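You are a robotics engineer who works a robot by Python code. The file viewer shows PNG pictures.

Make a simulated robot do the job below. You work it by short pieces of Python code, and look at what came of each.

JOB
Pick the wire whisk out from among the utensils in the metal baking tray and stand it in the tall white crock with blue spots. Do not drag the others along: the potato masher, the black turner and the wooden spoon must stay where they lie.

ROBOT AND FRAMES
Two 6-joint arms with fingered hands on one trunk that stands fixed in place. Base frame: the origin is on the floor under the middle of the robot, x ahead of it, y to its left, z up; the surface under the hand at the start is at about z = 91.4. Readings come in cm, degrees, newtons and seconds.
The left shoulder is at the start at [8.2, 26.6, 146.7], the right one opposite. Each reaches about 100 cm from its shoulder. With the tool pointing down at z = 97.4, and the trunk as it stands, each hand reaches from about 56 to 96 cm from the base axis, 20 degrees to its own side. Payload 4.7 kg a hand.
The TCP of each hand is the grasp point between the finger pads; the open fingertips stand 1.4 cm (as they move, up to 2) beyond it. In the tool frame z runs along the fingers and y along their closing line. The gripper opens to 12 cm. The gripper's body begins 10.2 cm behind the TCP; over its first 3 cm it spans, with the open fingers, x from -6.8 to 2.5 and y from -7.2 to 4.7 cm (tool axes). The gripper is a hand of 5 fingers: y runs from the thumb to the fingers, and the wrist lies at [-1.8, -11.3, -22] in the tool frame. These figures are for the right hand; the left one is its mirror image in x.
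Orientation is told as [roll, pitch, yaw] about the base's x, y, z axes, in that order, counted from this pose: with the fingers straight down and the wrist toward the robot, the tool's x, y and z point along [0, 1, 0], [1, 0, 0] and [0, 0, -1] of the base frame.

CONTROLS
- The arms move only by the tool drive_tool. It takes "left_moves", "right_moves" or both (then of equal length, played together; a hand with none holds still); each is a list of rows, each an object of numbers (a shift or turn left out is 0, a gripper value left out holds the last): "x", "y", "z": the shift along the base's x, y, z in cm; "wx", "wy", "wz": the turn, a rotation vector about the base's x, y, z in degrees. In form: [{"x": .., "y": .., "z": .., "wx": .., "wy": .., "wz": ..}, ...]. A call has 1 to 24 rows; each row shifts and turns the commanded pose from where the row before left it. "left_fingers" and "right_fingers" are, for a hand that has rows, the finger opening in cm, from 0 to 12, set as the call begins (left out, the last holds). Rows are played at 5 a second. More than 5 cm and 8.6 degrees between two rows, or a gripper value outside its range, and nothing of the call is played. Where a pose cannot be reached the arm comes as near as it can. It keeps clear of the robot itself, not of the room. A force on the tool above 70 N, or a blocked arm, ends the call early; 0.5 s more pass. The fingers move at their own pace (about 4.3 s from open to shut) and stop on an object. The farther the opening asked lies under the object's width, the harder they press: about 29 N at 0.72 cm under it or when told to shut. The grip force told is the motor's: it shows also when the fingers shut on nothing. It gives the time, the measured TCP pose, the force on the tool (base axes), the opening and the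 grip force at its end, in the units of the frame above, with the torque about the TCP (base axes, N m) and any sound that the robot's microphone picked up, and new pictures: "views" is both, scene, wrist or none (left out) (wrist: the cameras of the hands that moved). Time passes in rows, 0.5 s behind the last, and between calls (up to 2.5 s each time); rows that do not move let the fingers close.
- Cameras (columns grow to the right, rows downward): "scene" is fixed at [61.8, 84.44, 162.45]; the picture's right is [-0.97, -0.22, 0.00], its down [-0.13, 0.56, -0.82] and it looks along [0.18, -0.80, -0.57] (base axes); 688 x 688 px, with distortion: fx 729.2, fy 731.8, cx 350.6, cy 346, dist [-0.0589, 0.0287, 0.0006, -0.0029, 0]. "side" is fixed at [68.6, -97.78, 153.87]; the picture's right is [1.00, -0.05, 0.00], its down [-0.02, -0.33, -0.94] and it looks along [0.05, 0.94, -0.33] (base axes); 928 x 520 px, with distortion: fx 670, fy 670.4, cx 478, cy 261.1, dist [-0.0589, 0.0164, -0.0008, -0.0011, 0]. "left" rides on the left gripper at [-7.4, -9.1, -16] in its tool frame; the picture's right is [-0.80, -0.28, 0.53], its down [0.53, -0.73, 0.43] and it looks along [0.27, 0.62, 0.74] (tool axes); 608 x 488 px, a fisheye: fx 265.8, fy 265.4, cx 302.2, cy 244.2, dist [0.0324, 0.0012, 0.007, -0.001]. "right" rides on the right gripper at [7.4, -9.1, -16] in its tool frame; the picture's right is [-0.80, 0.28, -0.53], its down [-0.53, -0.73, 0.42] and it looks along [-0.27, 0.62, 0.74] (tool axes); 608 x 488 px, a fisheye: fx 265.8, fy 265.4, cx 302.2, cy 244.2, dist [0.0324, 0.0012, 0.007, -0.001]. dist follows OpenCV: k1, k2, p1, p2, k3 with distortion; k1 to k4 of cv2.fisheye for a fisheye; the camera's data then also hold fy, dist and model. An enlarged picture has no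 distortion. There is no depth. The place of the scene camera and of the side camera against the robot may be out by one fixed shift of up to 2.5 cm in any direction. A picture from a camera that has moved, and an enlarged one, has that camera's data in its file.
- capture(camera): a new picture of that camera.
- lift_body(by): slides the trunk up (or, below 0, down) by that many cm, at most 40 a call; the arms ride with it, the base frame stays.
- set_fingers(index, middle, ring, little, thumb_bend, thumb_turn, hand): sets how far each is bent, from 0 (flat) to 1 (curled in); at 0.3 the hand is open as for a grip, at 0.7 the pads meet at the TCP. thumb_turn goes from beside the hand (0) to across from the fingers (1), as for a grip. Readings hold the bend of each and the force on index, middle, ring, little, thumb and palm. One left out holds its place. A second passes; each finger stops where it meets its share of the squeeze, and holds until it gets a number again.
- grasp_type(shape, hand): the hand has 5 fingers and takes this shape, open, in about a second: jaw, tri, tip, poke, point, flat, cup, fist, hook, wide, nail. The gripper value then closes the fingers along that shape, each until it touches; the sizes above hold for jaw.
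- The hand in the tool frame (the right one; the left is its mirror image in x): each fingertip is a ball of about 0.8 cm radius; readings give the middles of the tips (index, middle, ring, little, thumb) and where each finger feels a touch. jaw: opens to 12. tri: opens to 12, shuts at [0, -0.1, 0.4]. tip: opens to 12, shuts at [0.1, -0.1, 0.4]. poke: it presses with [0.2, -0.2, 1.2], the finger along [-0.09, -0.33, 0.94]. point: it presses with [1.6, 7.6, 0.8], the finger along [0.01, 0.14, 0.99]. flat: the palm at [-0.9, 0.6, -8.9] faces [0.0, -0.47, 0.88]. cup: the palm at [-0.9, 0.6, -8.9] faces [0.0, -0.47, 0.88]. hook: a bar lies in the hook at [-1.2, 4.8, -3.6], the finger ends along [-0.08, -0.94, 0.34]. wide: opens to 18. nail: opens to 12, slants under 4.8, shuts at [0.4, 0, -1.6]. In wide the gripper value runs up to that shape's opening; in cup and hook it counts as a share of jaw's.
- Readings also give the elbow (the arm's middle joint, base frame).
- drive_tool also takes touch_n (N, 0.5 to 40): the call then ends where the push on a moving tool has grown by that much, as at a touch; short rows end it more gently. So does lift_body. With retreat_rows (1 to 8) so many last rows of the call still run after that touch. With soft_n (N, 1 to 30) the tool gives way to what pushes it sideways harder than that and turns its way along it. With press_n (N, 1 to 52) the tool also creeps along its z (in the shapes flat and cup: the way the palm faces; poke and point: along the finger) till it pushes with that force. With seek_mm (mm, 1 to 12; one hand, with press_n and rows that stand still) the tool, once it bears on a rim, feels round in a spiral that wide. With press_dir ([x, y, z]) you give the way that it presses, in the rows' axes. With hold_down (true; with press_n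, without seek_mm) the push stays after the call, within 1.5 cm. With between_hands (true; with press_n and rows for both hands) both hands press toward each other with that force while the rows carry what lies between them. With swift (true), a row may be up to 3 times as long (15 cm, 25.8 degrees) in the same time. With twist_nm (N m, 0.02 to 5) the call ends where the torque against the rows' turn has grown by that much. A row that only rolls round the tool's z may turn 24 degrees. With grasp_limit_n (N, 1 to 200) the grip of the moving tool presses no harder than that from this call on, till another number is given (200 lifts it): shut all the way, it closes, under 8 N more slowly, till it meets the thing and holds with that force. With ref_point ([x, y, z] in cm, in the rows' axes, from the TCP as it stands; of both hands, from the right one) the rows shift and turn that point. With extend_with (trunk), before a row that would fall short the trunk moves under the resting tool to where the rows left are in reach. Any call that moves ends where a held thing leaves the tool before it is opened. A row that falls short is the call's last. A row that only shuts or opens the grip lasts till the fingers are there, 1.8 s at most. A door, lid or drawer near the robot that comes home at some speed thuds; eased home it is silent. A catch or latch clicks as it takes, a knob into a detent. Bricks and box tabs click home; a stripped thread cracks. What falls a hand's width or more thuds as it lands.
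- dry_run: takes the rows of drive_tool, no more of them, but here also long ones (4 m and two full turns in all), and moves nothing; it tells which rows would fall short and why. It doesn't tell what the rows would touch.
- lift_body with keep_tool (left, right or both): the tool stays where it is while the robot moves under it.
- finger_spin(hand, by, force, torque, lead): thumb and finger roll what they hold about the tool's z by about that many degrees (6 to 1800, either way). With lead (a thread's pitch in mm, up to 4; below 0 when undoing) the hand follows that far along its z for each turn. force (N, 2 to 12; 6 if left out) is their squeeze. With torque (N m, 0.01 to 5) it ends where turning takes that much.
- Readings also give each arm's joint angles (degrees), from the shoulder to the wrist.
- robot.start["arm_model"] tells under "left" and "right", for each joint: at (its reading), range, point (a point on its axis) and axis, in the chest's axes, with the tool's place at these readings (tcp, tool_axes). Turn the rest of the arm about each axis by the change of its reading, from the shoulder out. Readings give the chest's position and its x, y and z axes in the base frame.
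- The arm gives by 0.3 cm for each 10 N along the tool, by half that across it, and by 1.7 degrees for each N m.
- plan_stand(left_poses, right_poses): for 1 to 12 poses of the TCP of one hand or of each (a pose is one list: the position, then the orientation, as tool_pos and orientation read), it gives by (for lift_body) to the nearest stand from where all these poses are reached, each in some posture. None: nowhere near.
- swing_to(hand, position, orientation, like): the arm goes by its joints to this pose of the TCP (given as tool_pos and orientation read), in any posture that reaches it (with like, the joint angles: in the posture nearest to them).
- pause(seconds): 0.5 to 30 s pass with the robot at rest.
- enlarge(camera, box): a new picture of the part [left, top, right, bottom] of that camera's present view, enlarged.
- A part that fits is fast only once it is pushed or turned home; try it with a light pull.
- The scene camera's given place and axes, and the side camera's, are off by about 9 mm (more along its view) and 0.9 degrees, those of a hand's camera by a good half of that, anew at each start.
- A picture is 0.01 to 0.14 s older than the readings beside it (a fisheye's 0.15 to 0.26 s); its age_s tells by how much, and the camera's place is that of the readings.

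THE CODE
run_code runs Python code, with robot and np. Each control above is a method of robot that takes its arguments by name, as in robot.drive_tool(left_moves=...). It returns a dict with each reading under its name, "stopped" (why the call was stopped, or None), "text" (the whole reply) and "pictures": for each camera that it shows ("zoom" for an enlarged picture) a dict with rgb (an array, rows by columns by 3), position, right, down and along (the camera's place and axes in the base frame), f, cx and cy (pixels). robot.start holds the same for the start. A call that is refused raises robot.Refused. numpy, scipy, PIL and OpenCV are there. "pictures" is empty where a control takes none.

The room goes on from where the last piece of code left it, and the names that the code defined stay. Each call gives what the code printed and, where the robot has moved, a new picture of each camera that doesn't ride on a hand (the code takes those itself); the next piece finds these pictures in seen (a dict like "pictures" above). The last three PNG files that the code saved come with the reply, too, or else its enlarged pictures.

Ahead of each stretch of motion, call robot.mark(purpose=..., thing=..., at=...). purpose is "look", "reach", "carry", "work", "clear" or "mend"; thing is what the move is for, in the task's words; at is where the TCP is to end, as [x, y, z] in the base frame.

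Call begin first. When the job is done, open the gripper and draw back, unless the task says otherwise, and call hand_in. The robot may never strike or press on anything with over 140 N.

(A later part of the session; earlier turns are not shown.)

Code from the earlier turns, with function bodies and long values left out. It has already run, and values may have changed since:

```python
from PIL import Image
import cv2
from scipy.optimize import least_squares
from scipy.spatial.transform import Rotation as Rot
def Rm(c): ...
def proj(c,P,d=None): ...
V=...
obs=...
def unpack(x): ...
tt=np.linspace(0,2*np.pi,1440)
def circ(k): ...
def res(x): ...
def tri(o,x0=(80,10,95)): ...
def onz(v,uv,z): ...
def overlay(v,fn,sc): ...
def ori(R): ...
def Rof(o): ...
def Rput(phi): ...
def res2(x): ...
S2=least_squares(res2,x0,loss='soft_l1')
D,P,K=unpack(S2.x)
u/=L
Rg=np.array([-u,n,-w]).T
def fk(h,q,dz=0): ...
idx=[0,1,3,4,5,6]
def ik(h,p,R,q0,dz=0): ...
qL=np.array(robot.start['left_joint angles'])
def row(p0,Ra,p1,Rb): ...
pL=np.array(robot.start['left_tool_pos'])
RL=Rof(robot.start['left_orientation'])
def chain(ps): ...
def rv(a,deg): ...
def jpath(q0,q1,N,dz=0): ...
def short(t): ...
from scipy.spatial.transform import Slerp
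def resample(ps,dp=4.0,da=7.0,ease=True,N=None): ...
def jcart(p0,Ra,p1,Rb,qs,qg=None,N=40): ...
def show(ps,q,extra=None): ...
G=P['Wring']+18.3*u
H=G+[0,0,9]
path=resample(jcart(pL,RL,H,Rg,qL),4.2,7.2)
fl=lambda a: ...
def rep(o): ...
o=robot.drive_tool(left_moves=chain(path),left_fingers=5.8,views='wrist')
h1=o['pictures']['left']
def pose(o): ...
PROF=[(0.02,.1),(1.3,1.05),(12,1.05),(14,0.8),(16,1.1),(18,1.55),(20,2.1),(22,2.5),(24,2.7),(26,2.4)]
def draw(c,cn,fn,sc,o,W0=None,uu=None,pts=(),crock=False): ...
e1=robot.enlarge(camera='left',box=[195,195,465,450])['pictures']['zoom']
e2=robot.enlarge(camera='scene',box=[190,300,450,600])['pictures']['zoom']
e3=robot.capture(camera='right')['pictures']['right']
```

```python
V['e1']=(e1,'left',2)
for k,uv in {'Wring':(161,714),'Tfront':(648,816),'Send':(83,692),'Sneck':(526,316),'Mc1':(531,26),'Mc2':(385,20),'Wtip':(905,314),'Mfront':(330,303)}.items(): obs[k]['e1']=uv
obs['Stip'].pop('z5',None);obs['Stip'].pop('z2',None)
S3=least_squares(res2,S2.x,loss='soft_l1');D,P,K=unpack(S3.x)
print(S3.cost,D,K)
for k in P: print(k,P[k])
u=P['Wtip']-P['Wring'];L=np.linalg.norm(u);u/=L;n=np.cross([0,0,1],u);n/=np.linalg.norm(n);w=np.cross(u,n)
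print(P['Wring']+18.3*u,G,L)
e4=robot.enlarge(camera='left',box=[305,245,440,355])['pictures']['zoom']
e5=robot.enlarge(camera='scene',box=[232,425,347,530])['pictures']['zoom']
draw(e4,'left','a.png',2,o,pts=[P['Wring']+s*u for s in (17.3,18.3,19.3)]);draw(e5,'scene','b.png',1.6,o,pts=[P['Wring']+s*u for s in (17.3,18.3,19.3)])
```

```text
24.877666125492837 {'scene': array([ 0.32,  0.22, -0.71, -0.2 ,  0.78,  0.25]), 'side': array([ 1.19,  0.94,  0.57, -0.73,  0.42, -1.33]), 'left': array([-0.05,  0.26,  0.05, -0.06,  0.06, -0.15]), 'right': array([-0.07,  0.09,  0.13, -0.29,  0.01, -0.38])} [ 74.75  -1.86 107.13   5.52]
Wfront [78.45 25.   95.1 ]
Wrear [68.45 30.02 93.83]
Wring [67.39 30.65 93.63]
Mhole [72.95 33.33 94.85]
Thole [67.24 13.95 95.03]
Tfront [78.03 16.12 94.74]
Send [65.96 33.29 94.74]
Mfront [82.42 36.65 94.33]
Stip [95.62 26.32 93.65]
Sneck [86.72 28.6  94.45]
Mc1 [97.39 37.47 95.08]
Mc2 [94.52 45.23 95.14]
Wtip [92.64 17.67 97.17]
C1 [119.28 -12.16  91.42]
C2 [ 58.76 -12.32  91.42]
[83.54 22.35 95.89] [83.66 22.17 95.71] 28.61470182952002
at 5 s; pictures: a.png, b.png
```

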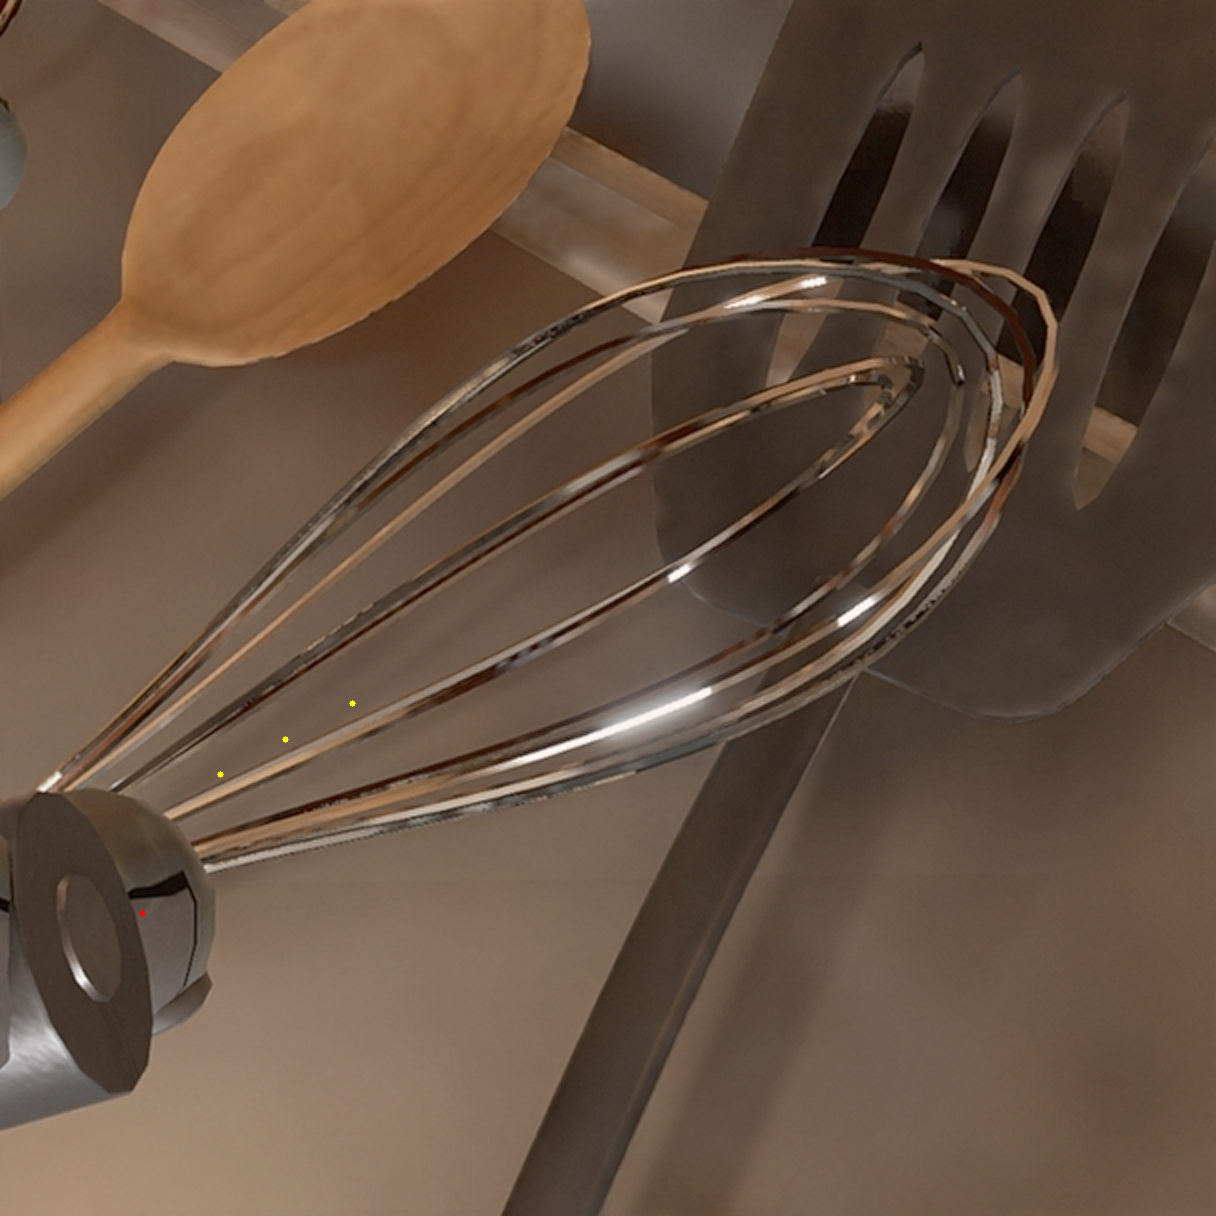

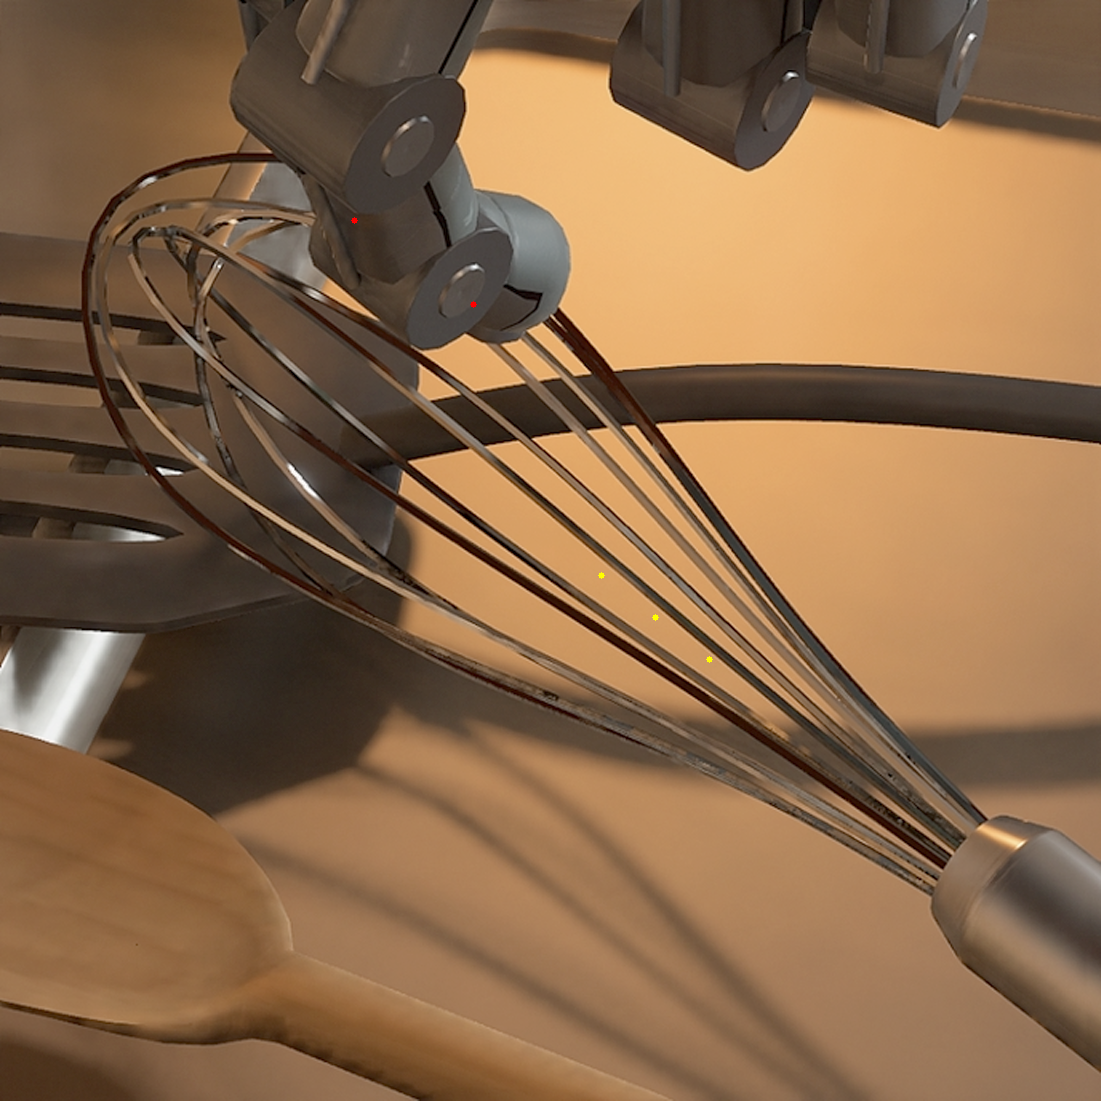

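```python
print(h1['position'],e1['position'],e4['position'])
p,R=pose(o)
def onx(c,cn,uv,x,p,R):
    f=lambda a:proj(c,p+R@[x,a[0],a[1]],D[cn])[0]-np.array(uv)
    return np.r_[x,least_squares(f,[2.,-4.]).x]
for nm,uv,xs in [('ringPIP',(782,100),(4.0,4.2,4.4)),('littlePIP',(965,60),(5.7,5.9,6.1)),('midPIP',(408,146),(2.0,2.2)),('midDIP',(460,288),(1.9,2.0))]:
    print(nm,[onx(e5,'scene',np.array(uv)/1.6,x,p,R) for x in xs])
e6=robot.enlarge(camera='right',box=[22,70,112,160])['pictures']['zoom']
e7=robot.enlarge(camera='scene',box=[245,360,355,470])['pictures']['zoom']
draw(e6,'right','a.png',1.6,o);draw(e7,'scene','b.png',1.6,o)
```

```text
[ 84.05  11.63 121.74] [ 84.05  11.63 121.74] [ 84.05  11.63 121.74]
ringPIP [array([ 4.  ,  1.68, -3.84]), array([ 4.2 ,  1.92, -4.16]), array([ 4.4 ,  2.16, -4.48])]
littlePIP [array([ 5.7 ,  0.45, -4.89]), array([ 5.9 ,  0.71, -5.21]), array([ 6.1 ,  0.96, -5.54])]
midPIP [array([ 2.  ,  5.87, -4.6 ]), array([ 2.2 ,  6.07, -4.9 ])]
midDIP [array([ 1.9 ,  4.82, -1.36]), array([ 2.  ,  4.93, -1.52])]
at 5 s; pictures: a.png, b.png
```

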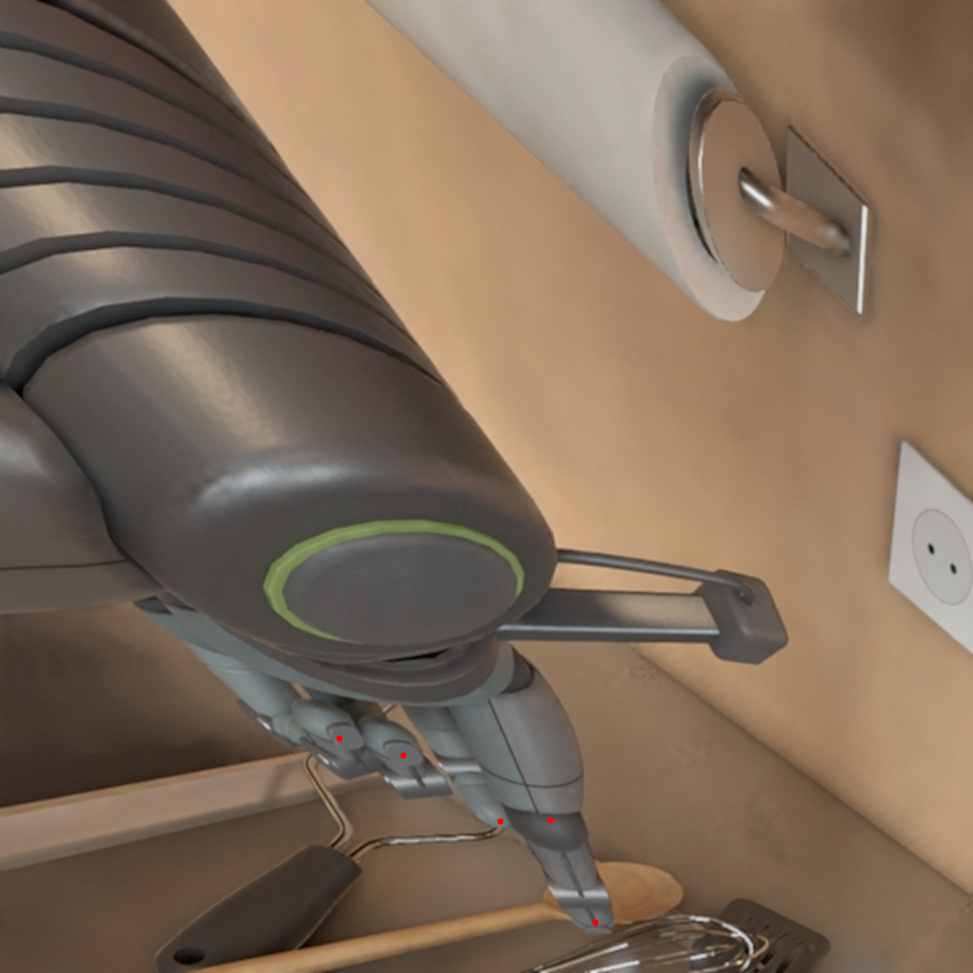

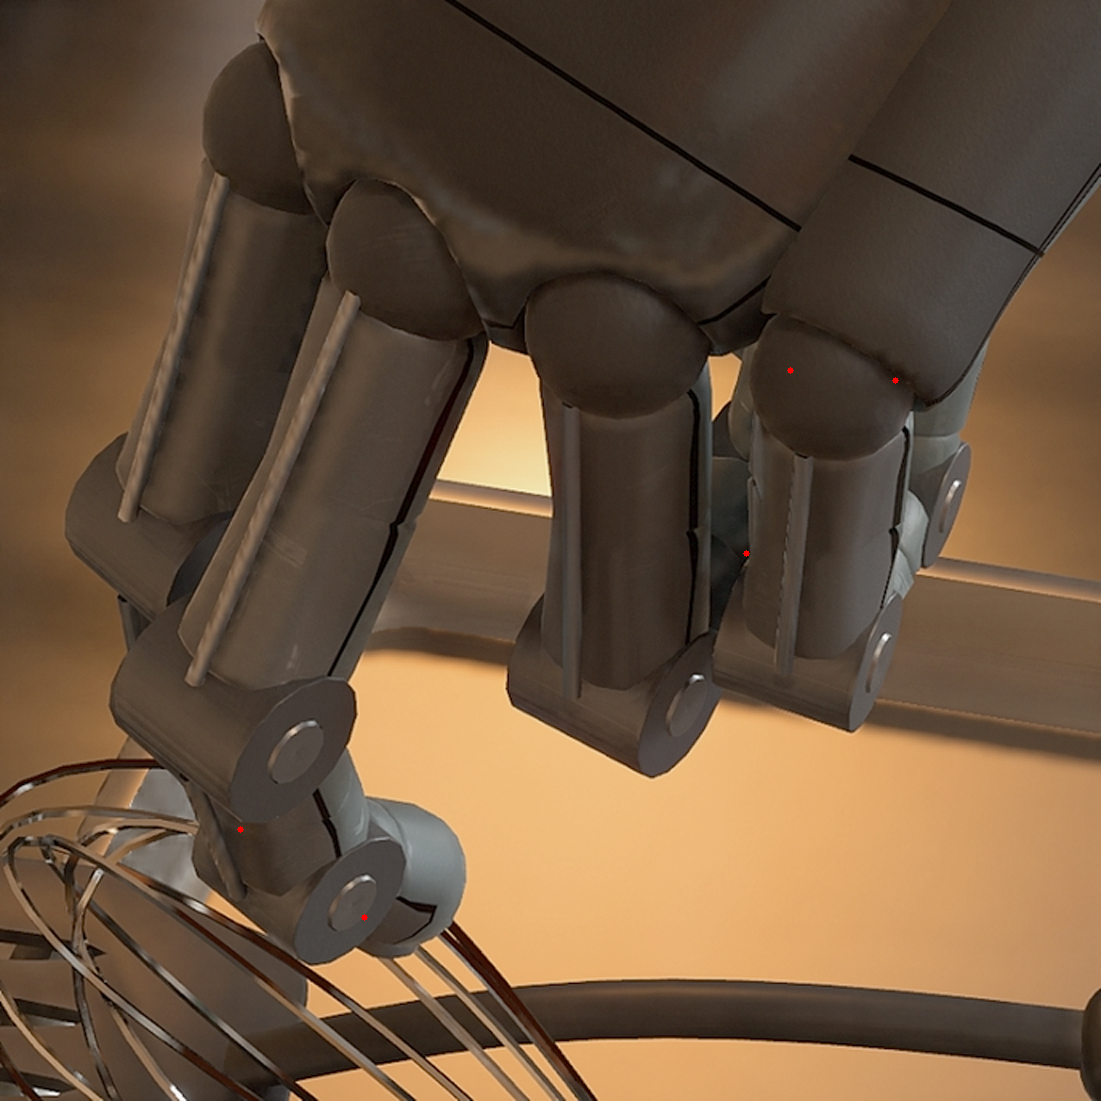

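```python
G=P['Wring']+18.6*u-[0,0,0.05]
p,R=pose(o)
def line(p0,Ra,p1,Rb,fr):
    fr=np.array(fr,float)/np.sum(fr);r_=row(p0,Ra,p1,Rb)
    return [{k:v*float(f) for k,v in r_.items()} for f in fr]
robot.mark(purpose='reach',thing='wire whisk',at=fl(G))
o=robot.drive_tool(left_moves=line(p,Rg,G,Rg,[1,2,2,1.7,1.2,.8,.4]),views='wrist');rep(o);print(G)
e1=robot.enlarge(camera='left',box=[195,195,465,450])['pictures']['zoom']
e2=robot.enlarge(camera='scene',box=[200,400,440,620])['pictures']['zoom']
e3=robot.enlarge(camera='right',box=[30,100,160,220])['pictures']['zoom']
draw(e1,'left','a.png',1.6,o,P['Wring'],u);draw(e2,'scene','b.png',1.4,o);draw(e3,'right','c.png',1.6,o)
```

```text
stopped: None
t: 7.3
left_tool_pos: [83.64, 22.07, 95.65]
left_orientation: [-6.8, -0.1, 62.8]
left_wrist_force: [0.7, -0.8, -0.5]
left_wrist_torque: [0.02, -0.02, 0.01]
left_grip_width: 5.74
left_finger_force: 0.0
left_shape: tri
left_bend: [0.51, 0.51, 0.95, 0.96, 0.51, 1.0]
left_finger forces: [0.0, 0.1, 0.0, 0.1, 0.0, 0.1]
left_fingertips: [[-1.03, 3.69, 0.54], [1.04, 3.69, 0.45], [2.98, -0.86, -6.64], [4.42, -0.96, -7.4], [0.02, -3.91, 0.42]]
left_joint angles: [50.5, -0.2, 0.0, 42.0, -29.8, -75.9, 83.1]
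left_elbow: [42.15, 20.98, 121.12]
left joints allow a turn about the tool's z of: [120.0, -10.0]
trunk travel left (down, up): [-94.0, 0.0]
chest position: [0.75, -0.05, 146.27]
chest axes: [[1.0, 0.0, -0.0052], [0.0, 1.0, 0.0001], [0.0052, -0.0001, 1.0]]
[83.8  22.21 95.88]
at 7 s; pictures: scene, side, a.png, b.png, c.png
```

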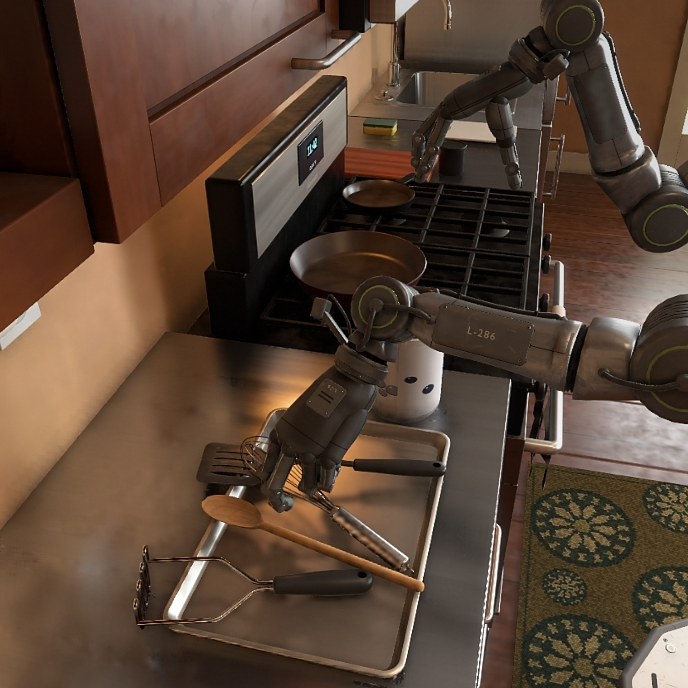

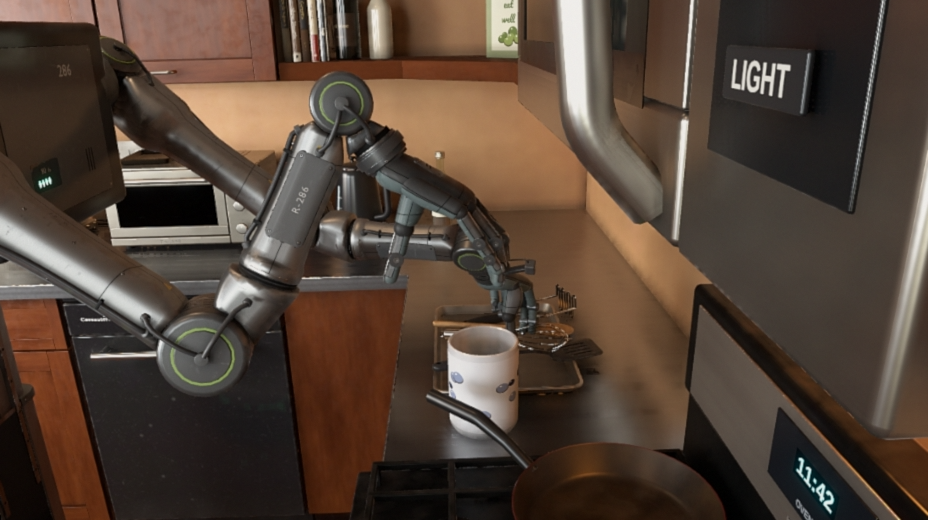

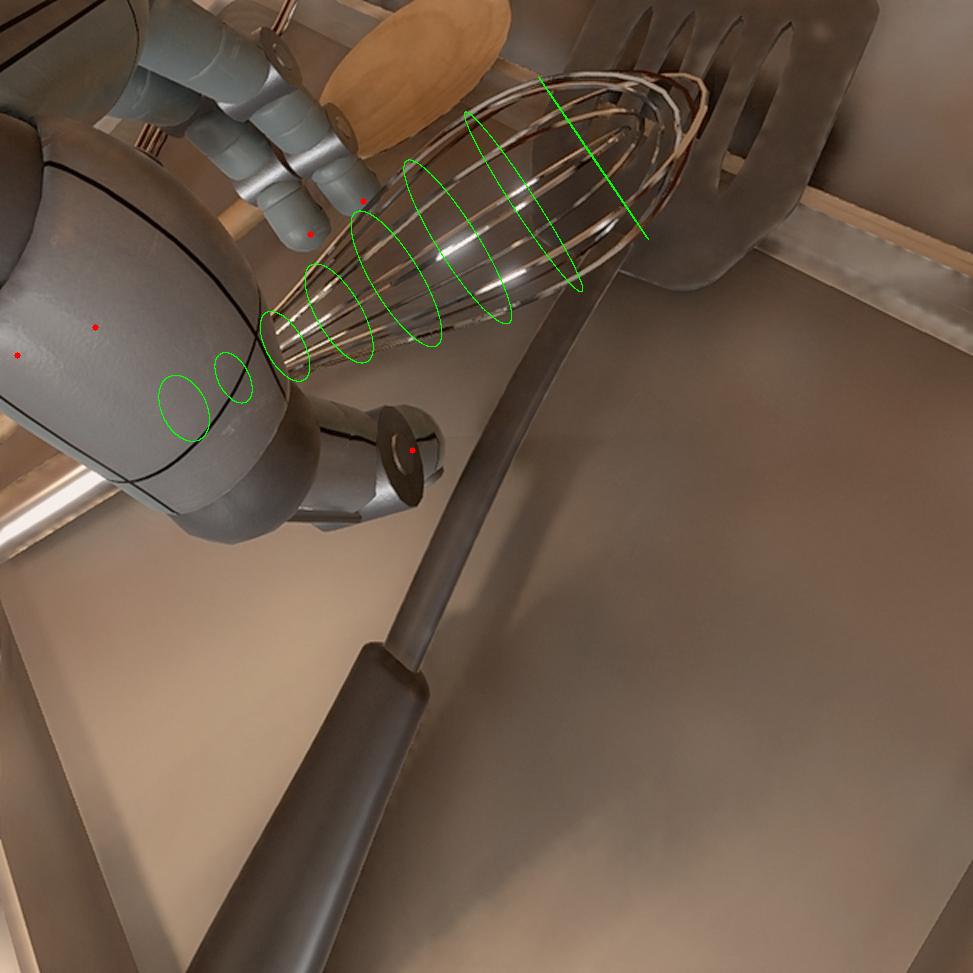

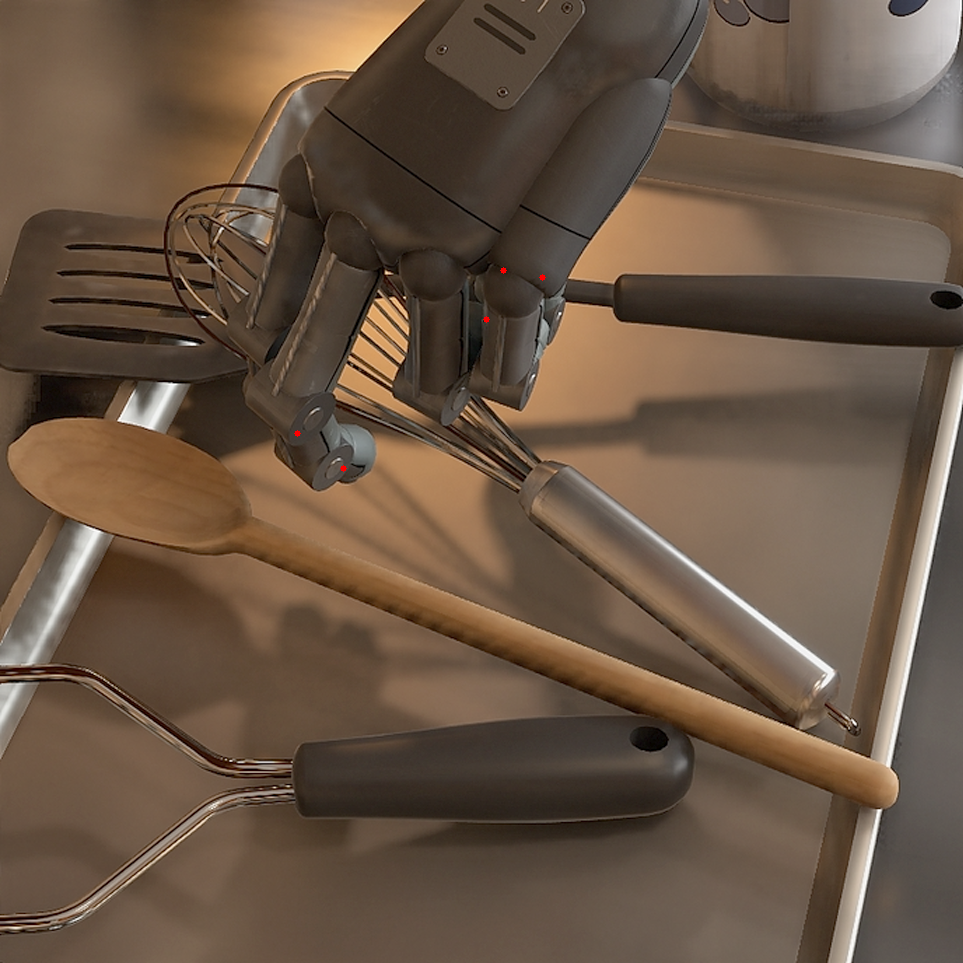

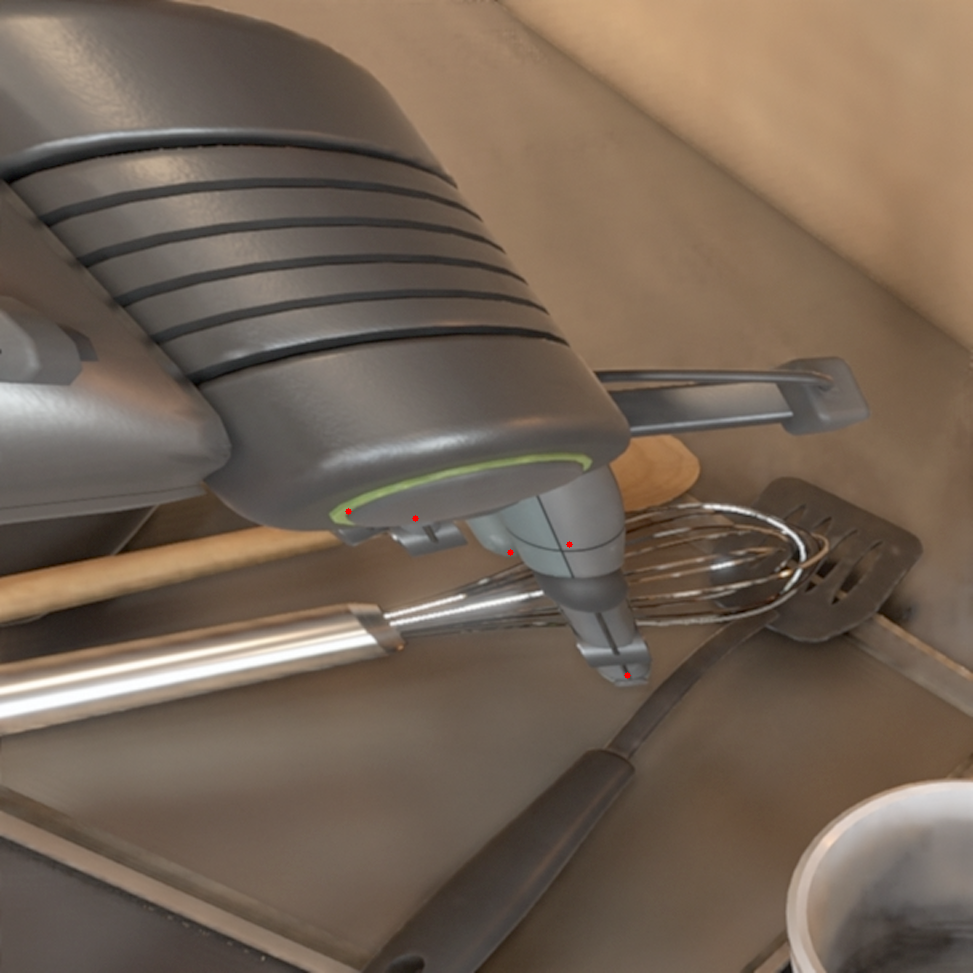

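```python
o=robot.drive_tool(left_moves=[{'x':0.1,'y':0.17,'z':0.25}]+[{'x':0}]*7,left_fingers=0,grasp_limit_n=24);rep(o)
def look3(o,W0=None,uu=None):
    global e1,e2,e3
    e1=robot.enlarge(camera='left',box=[195,195,465,450])['pictures']['zoom']
    e2=robot.enlarge(camera='scene',box=[200,400,440,620])['pictures']['zoom']
    e3=robot.enlarge(camera='right',box=[30,100,160,220])['pictures']['zoom']
    draw(e1,'left','a.png',1.6,o,W0,uu);draw(e2,'scene','b.png',1.4,o,W0,uu);draw(e3,'right','c.png',1.6,o)
look3(o,P['Wring'],u)
```

```text
stopped: None
t: 9.5
left_tool_pos: [83.98, 22.19, 95.8]
left_orientation: [-6.8, -0.1, 62.6]
left_wrist_force: [0.3, 0.3, 0.7]
left_mean force: [0.13, 0.14, 0.09]
left_wrist_torque: [-0.02, 0.01, -0.04]
left_grip_width: 3.08
left_finger_force: 24.2
left_shape: tri
left_bend: [0.57, 0.6, 1.0, 1.0, 0.6, 1.0]
left_finger forces: [10.0, 11.0, 0.0, 0.0, 21.7, 0.0]
left_fingertips: [[-0.99, 2.8, 0.48], [1.19, 2.29, 0.45], [2.86, -0.71, -7.5], [4.29, -0.82, -8.21], [0.01, -2.38, 0.25]]
left_touch: [[-1.04, 2.19, 0.56], [0.97, 1.8, 0.6], -, -, [-0.11, -1.78, 0.31]]
left_joint angles: [50.5, 0.0, 0.0, 42.3, -29.6, -76.1, 82.7]
left_elbow: [42.4, 21.0, 120.87]
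left joints allow a turn about the tool's z of: [120.0, -10.0]
trunk travel left (down, up): [-94.0, 0.0]
chest position: [0.77, -0.05, 146.27]
chest axes: [[1.0, 0.0, -0.0053], [0.0, 1.0, 0.0001], [0.0053, -0.0001, 1.0]]
at 10 s; pictures: scene, side, a.png, b.png, c.png
```

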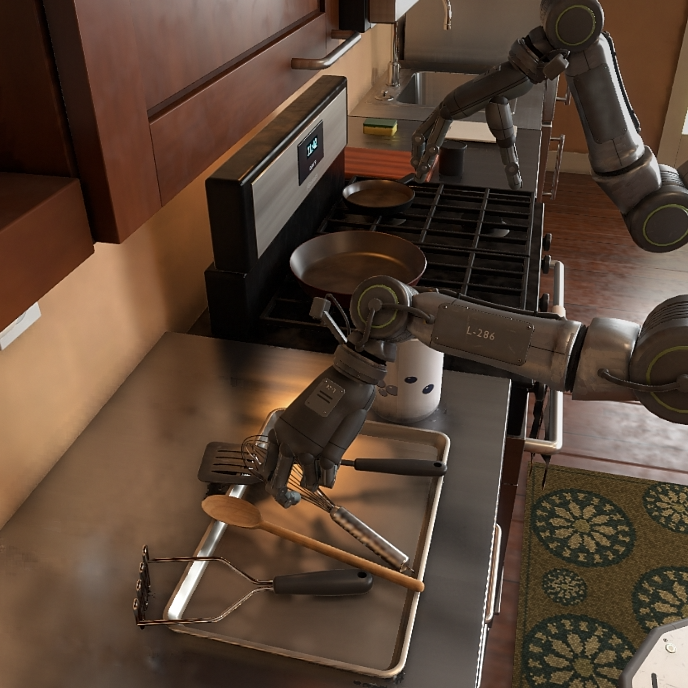

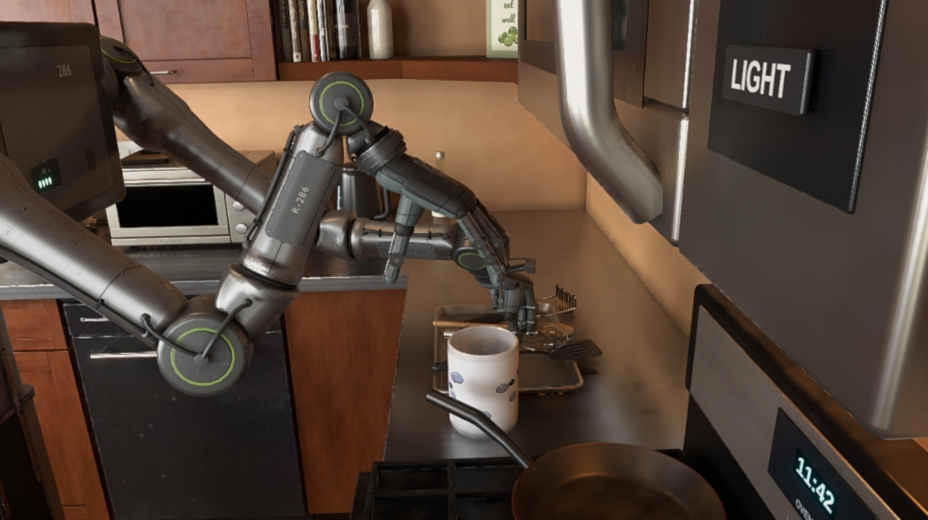

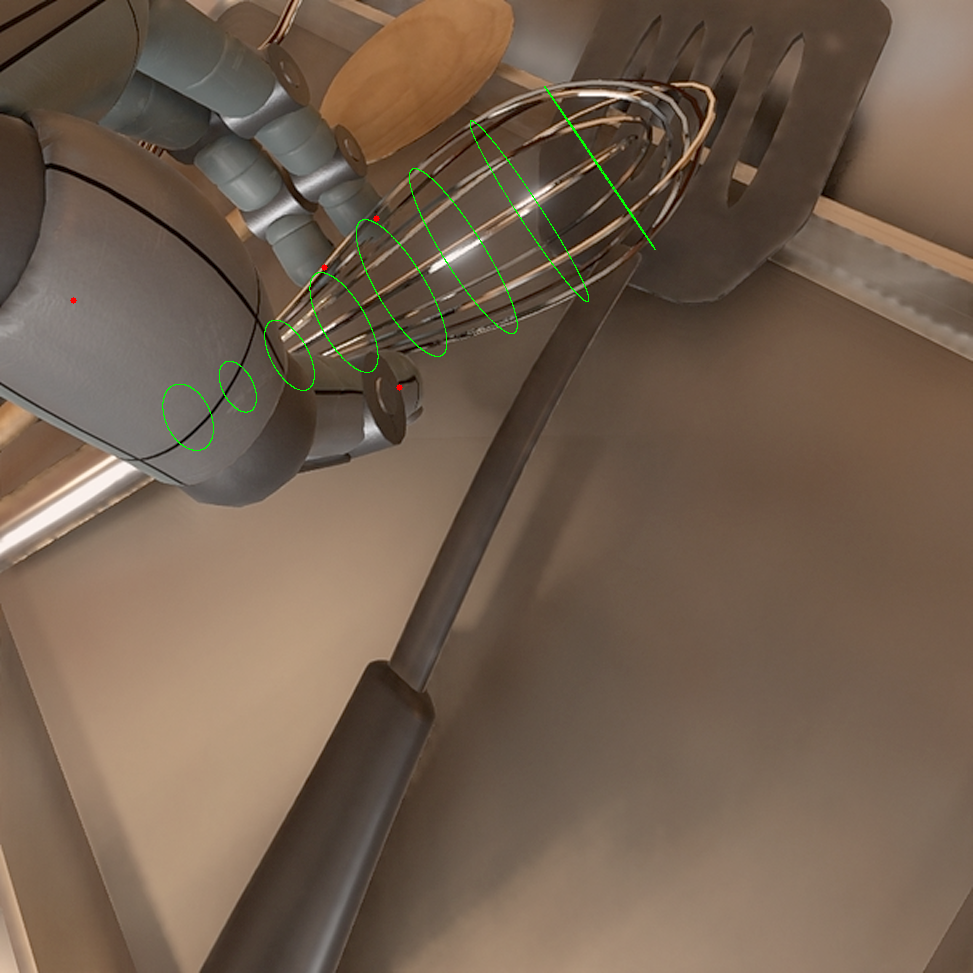

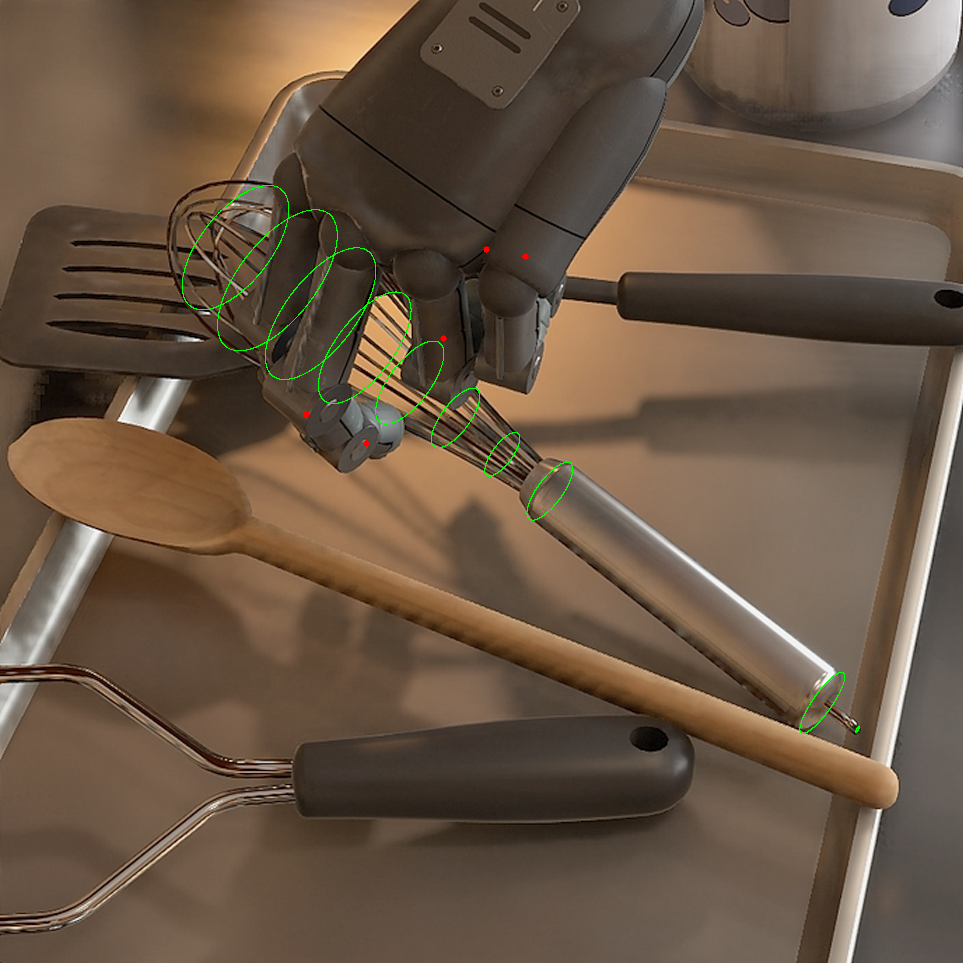

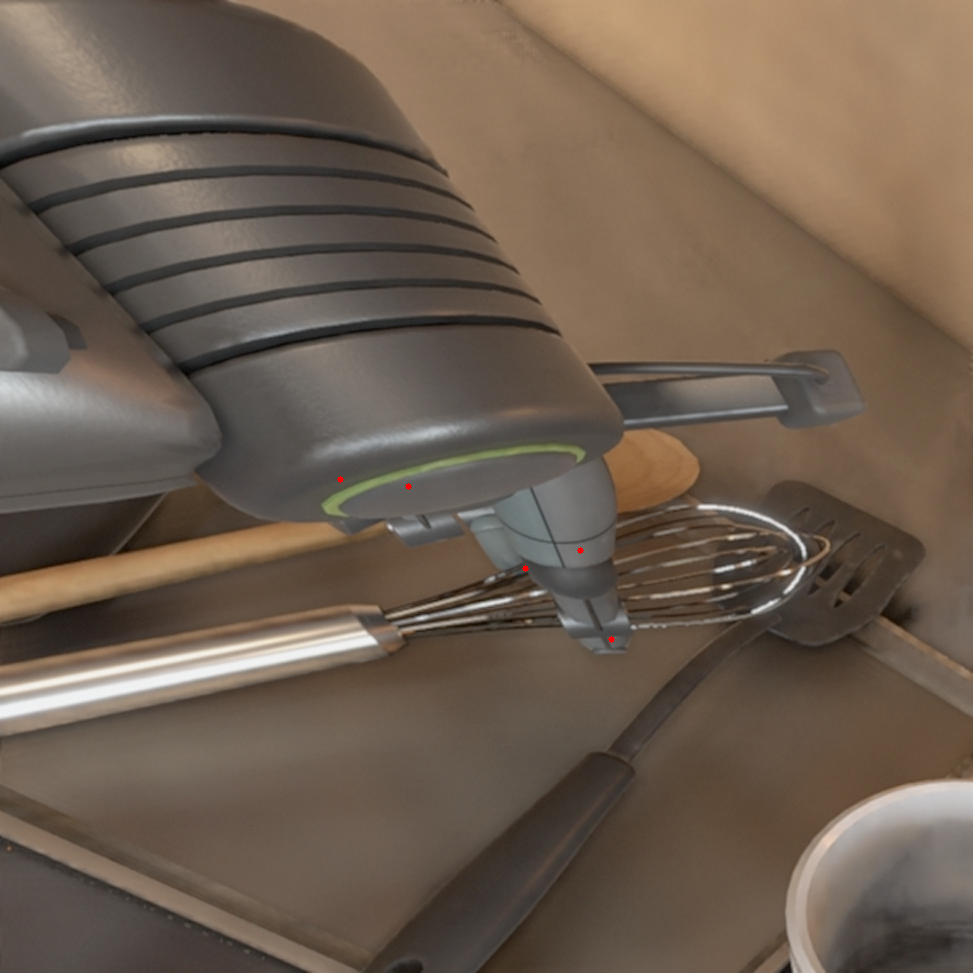

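```python
p,R=pose(o)
W0t=R.T@(P['Wring']-p);ut=R.T@u;print(W0t,ut)
robot.mark(purpose='carry',thing='wire whisk',at=fl(p+[0,0,9]))
o=robot.drive_tool(left_moves=[{'z':z} for z in (.4,.8,1.2,1.6,1.8,1.7,1.0,.5)]);rep(o)
p,R=pose(o)
def look4(o,sbox,third='side',tbox=[400,200,650,450]):
    global e1,e2,e3
    p,R=pose(o);W0=p+R@W0t;uu=R@ut
    e1=robot.enlarge(camera='left',box=[195,195,465,450])['pictures']['zoom']
    e2=robot.enlarge(camera='scene',box=sbox)['pictures']['zoom']
    e3=robot.enlarge(camera=third,box=tbox)['pictures']['zoom']
    draw(e1,'left','a.png',1.6,o,W0,uu,crock=True);draw(e2,'scene','b.png',1.4,o,W0,uu,crock=True);draw(e3,third,'c.png',1.4,o,W0,uu,crock=True)
look4(o,[180,330,470,620],'right',[10,70,160,220])
```

```text
[18.75 -0.13 -0.05] [-1.    0.   -0.01]
stopped: None
t: 11.6
left_tool_pos: [83.81, 22.24, 104.88]
left_orientation: [-7.0, -0.1, 62.7]
left_wrist_force: [0.1, 0.0, -0.1]
left_wrist_torque: [-0.04, -0.05, -0.02]
left_grip_width: 3.11
left_finger_force: 24.1
left_shape: tri
left_bend: [0.58, 0.6, 1.0, 1.0, 0.6, 1.0]
left_finger forces: [10.2, 10.9, 0.1, 0.0, 21.7, 0.0]
left_fingertips: [[-0.99, 2.8, 0.48], [1.04, 2.3, 0.46], [3.04, -0.51, -7.74], [4.45, -0.7, -8.36], [0.01, -2.38, 0.25]]
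left_touch: [[-1.09, 2.24, 0.57], [0.94, 1.79, 0.57], -, -, [-0.14, -1.72, 0.32]]
left_joint angles: [51.1, 1.0, 0.0, 57.0, -27.6, -89.2, 75.0]
left_elbow: [42.81, 21.76, 121.44]
left joints allow a turn about the tool's z of: [140.0, -30.0]
trunk travel left (down, up): [-94.0, 0.0]
chest position: [0.76, -0.04, 146.27]
chest axes: [[1.0, 0.0, -0.0053], [0.0, 1.0, 0.0], [0.0053, 0.0, 1.0]]
at 12 s; pictures: scene, side, a.png, b.png, c.png
```

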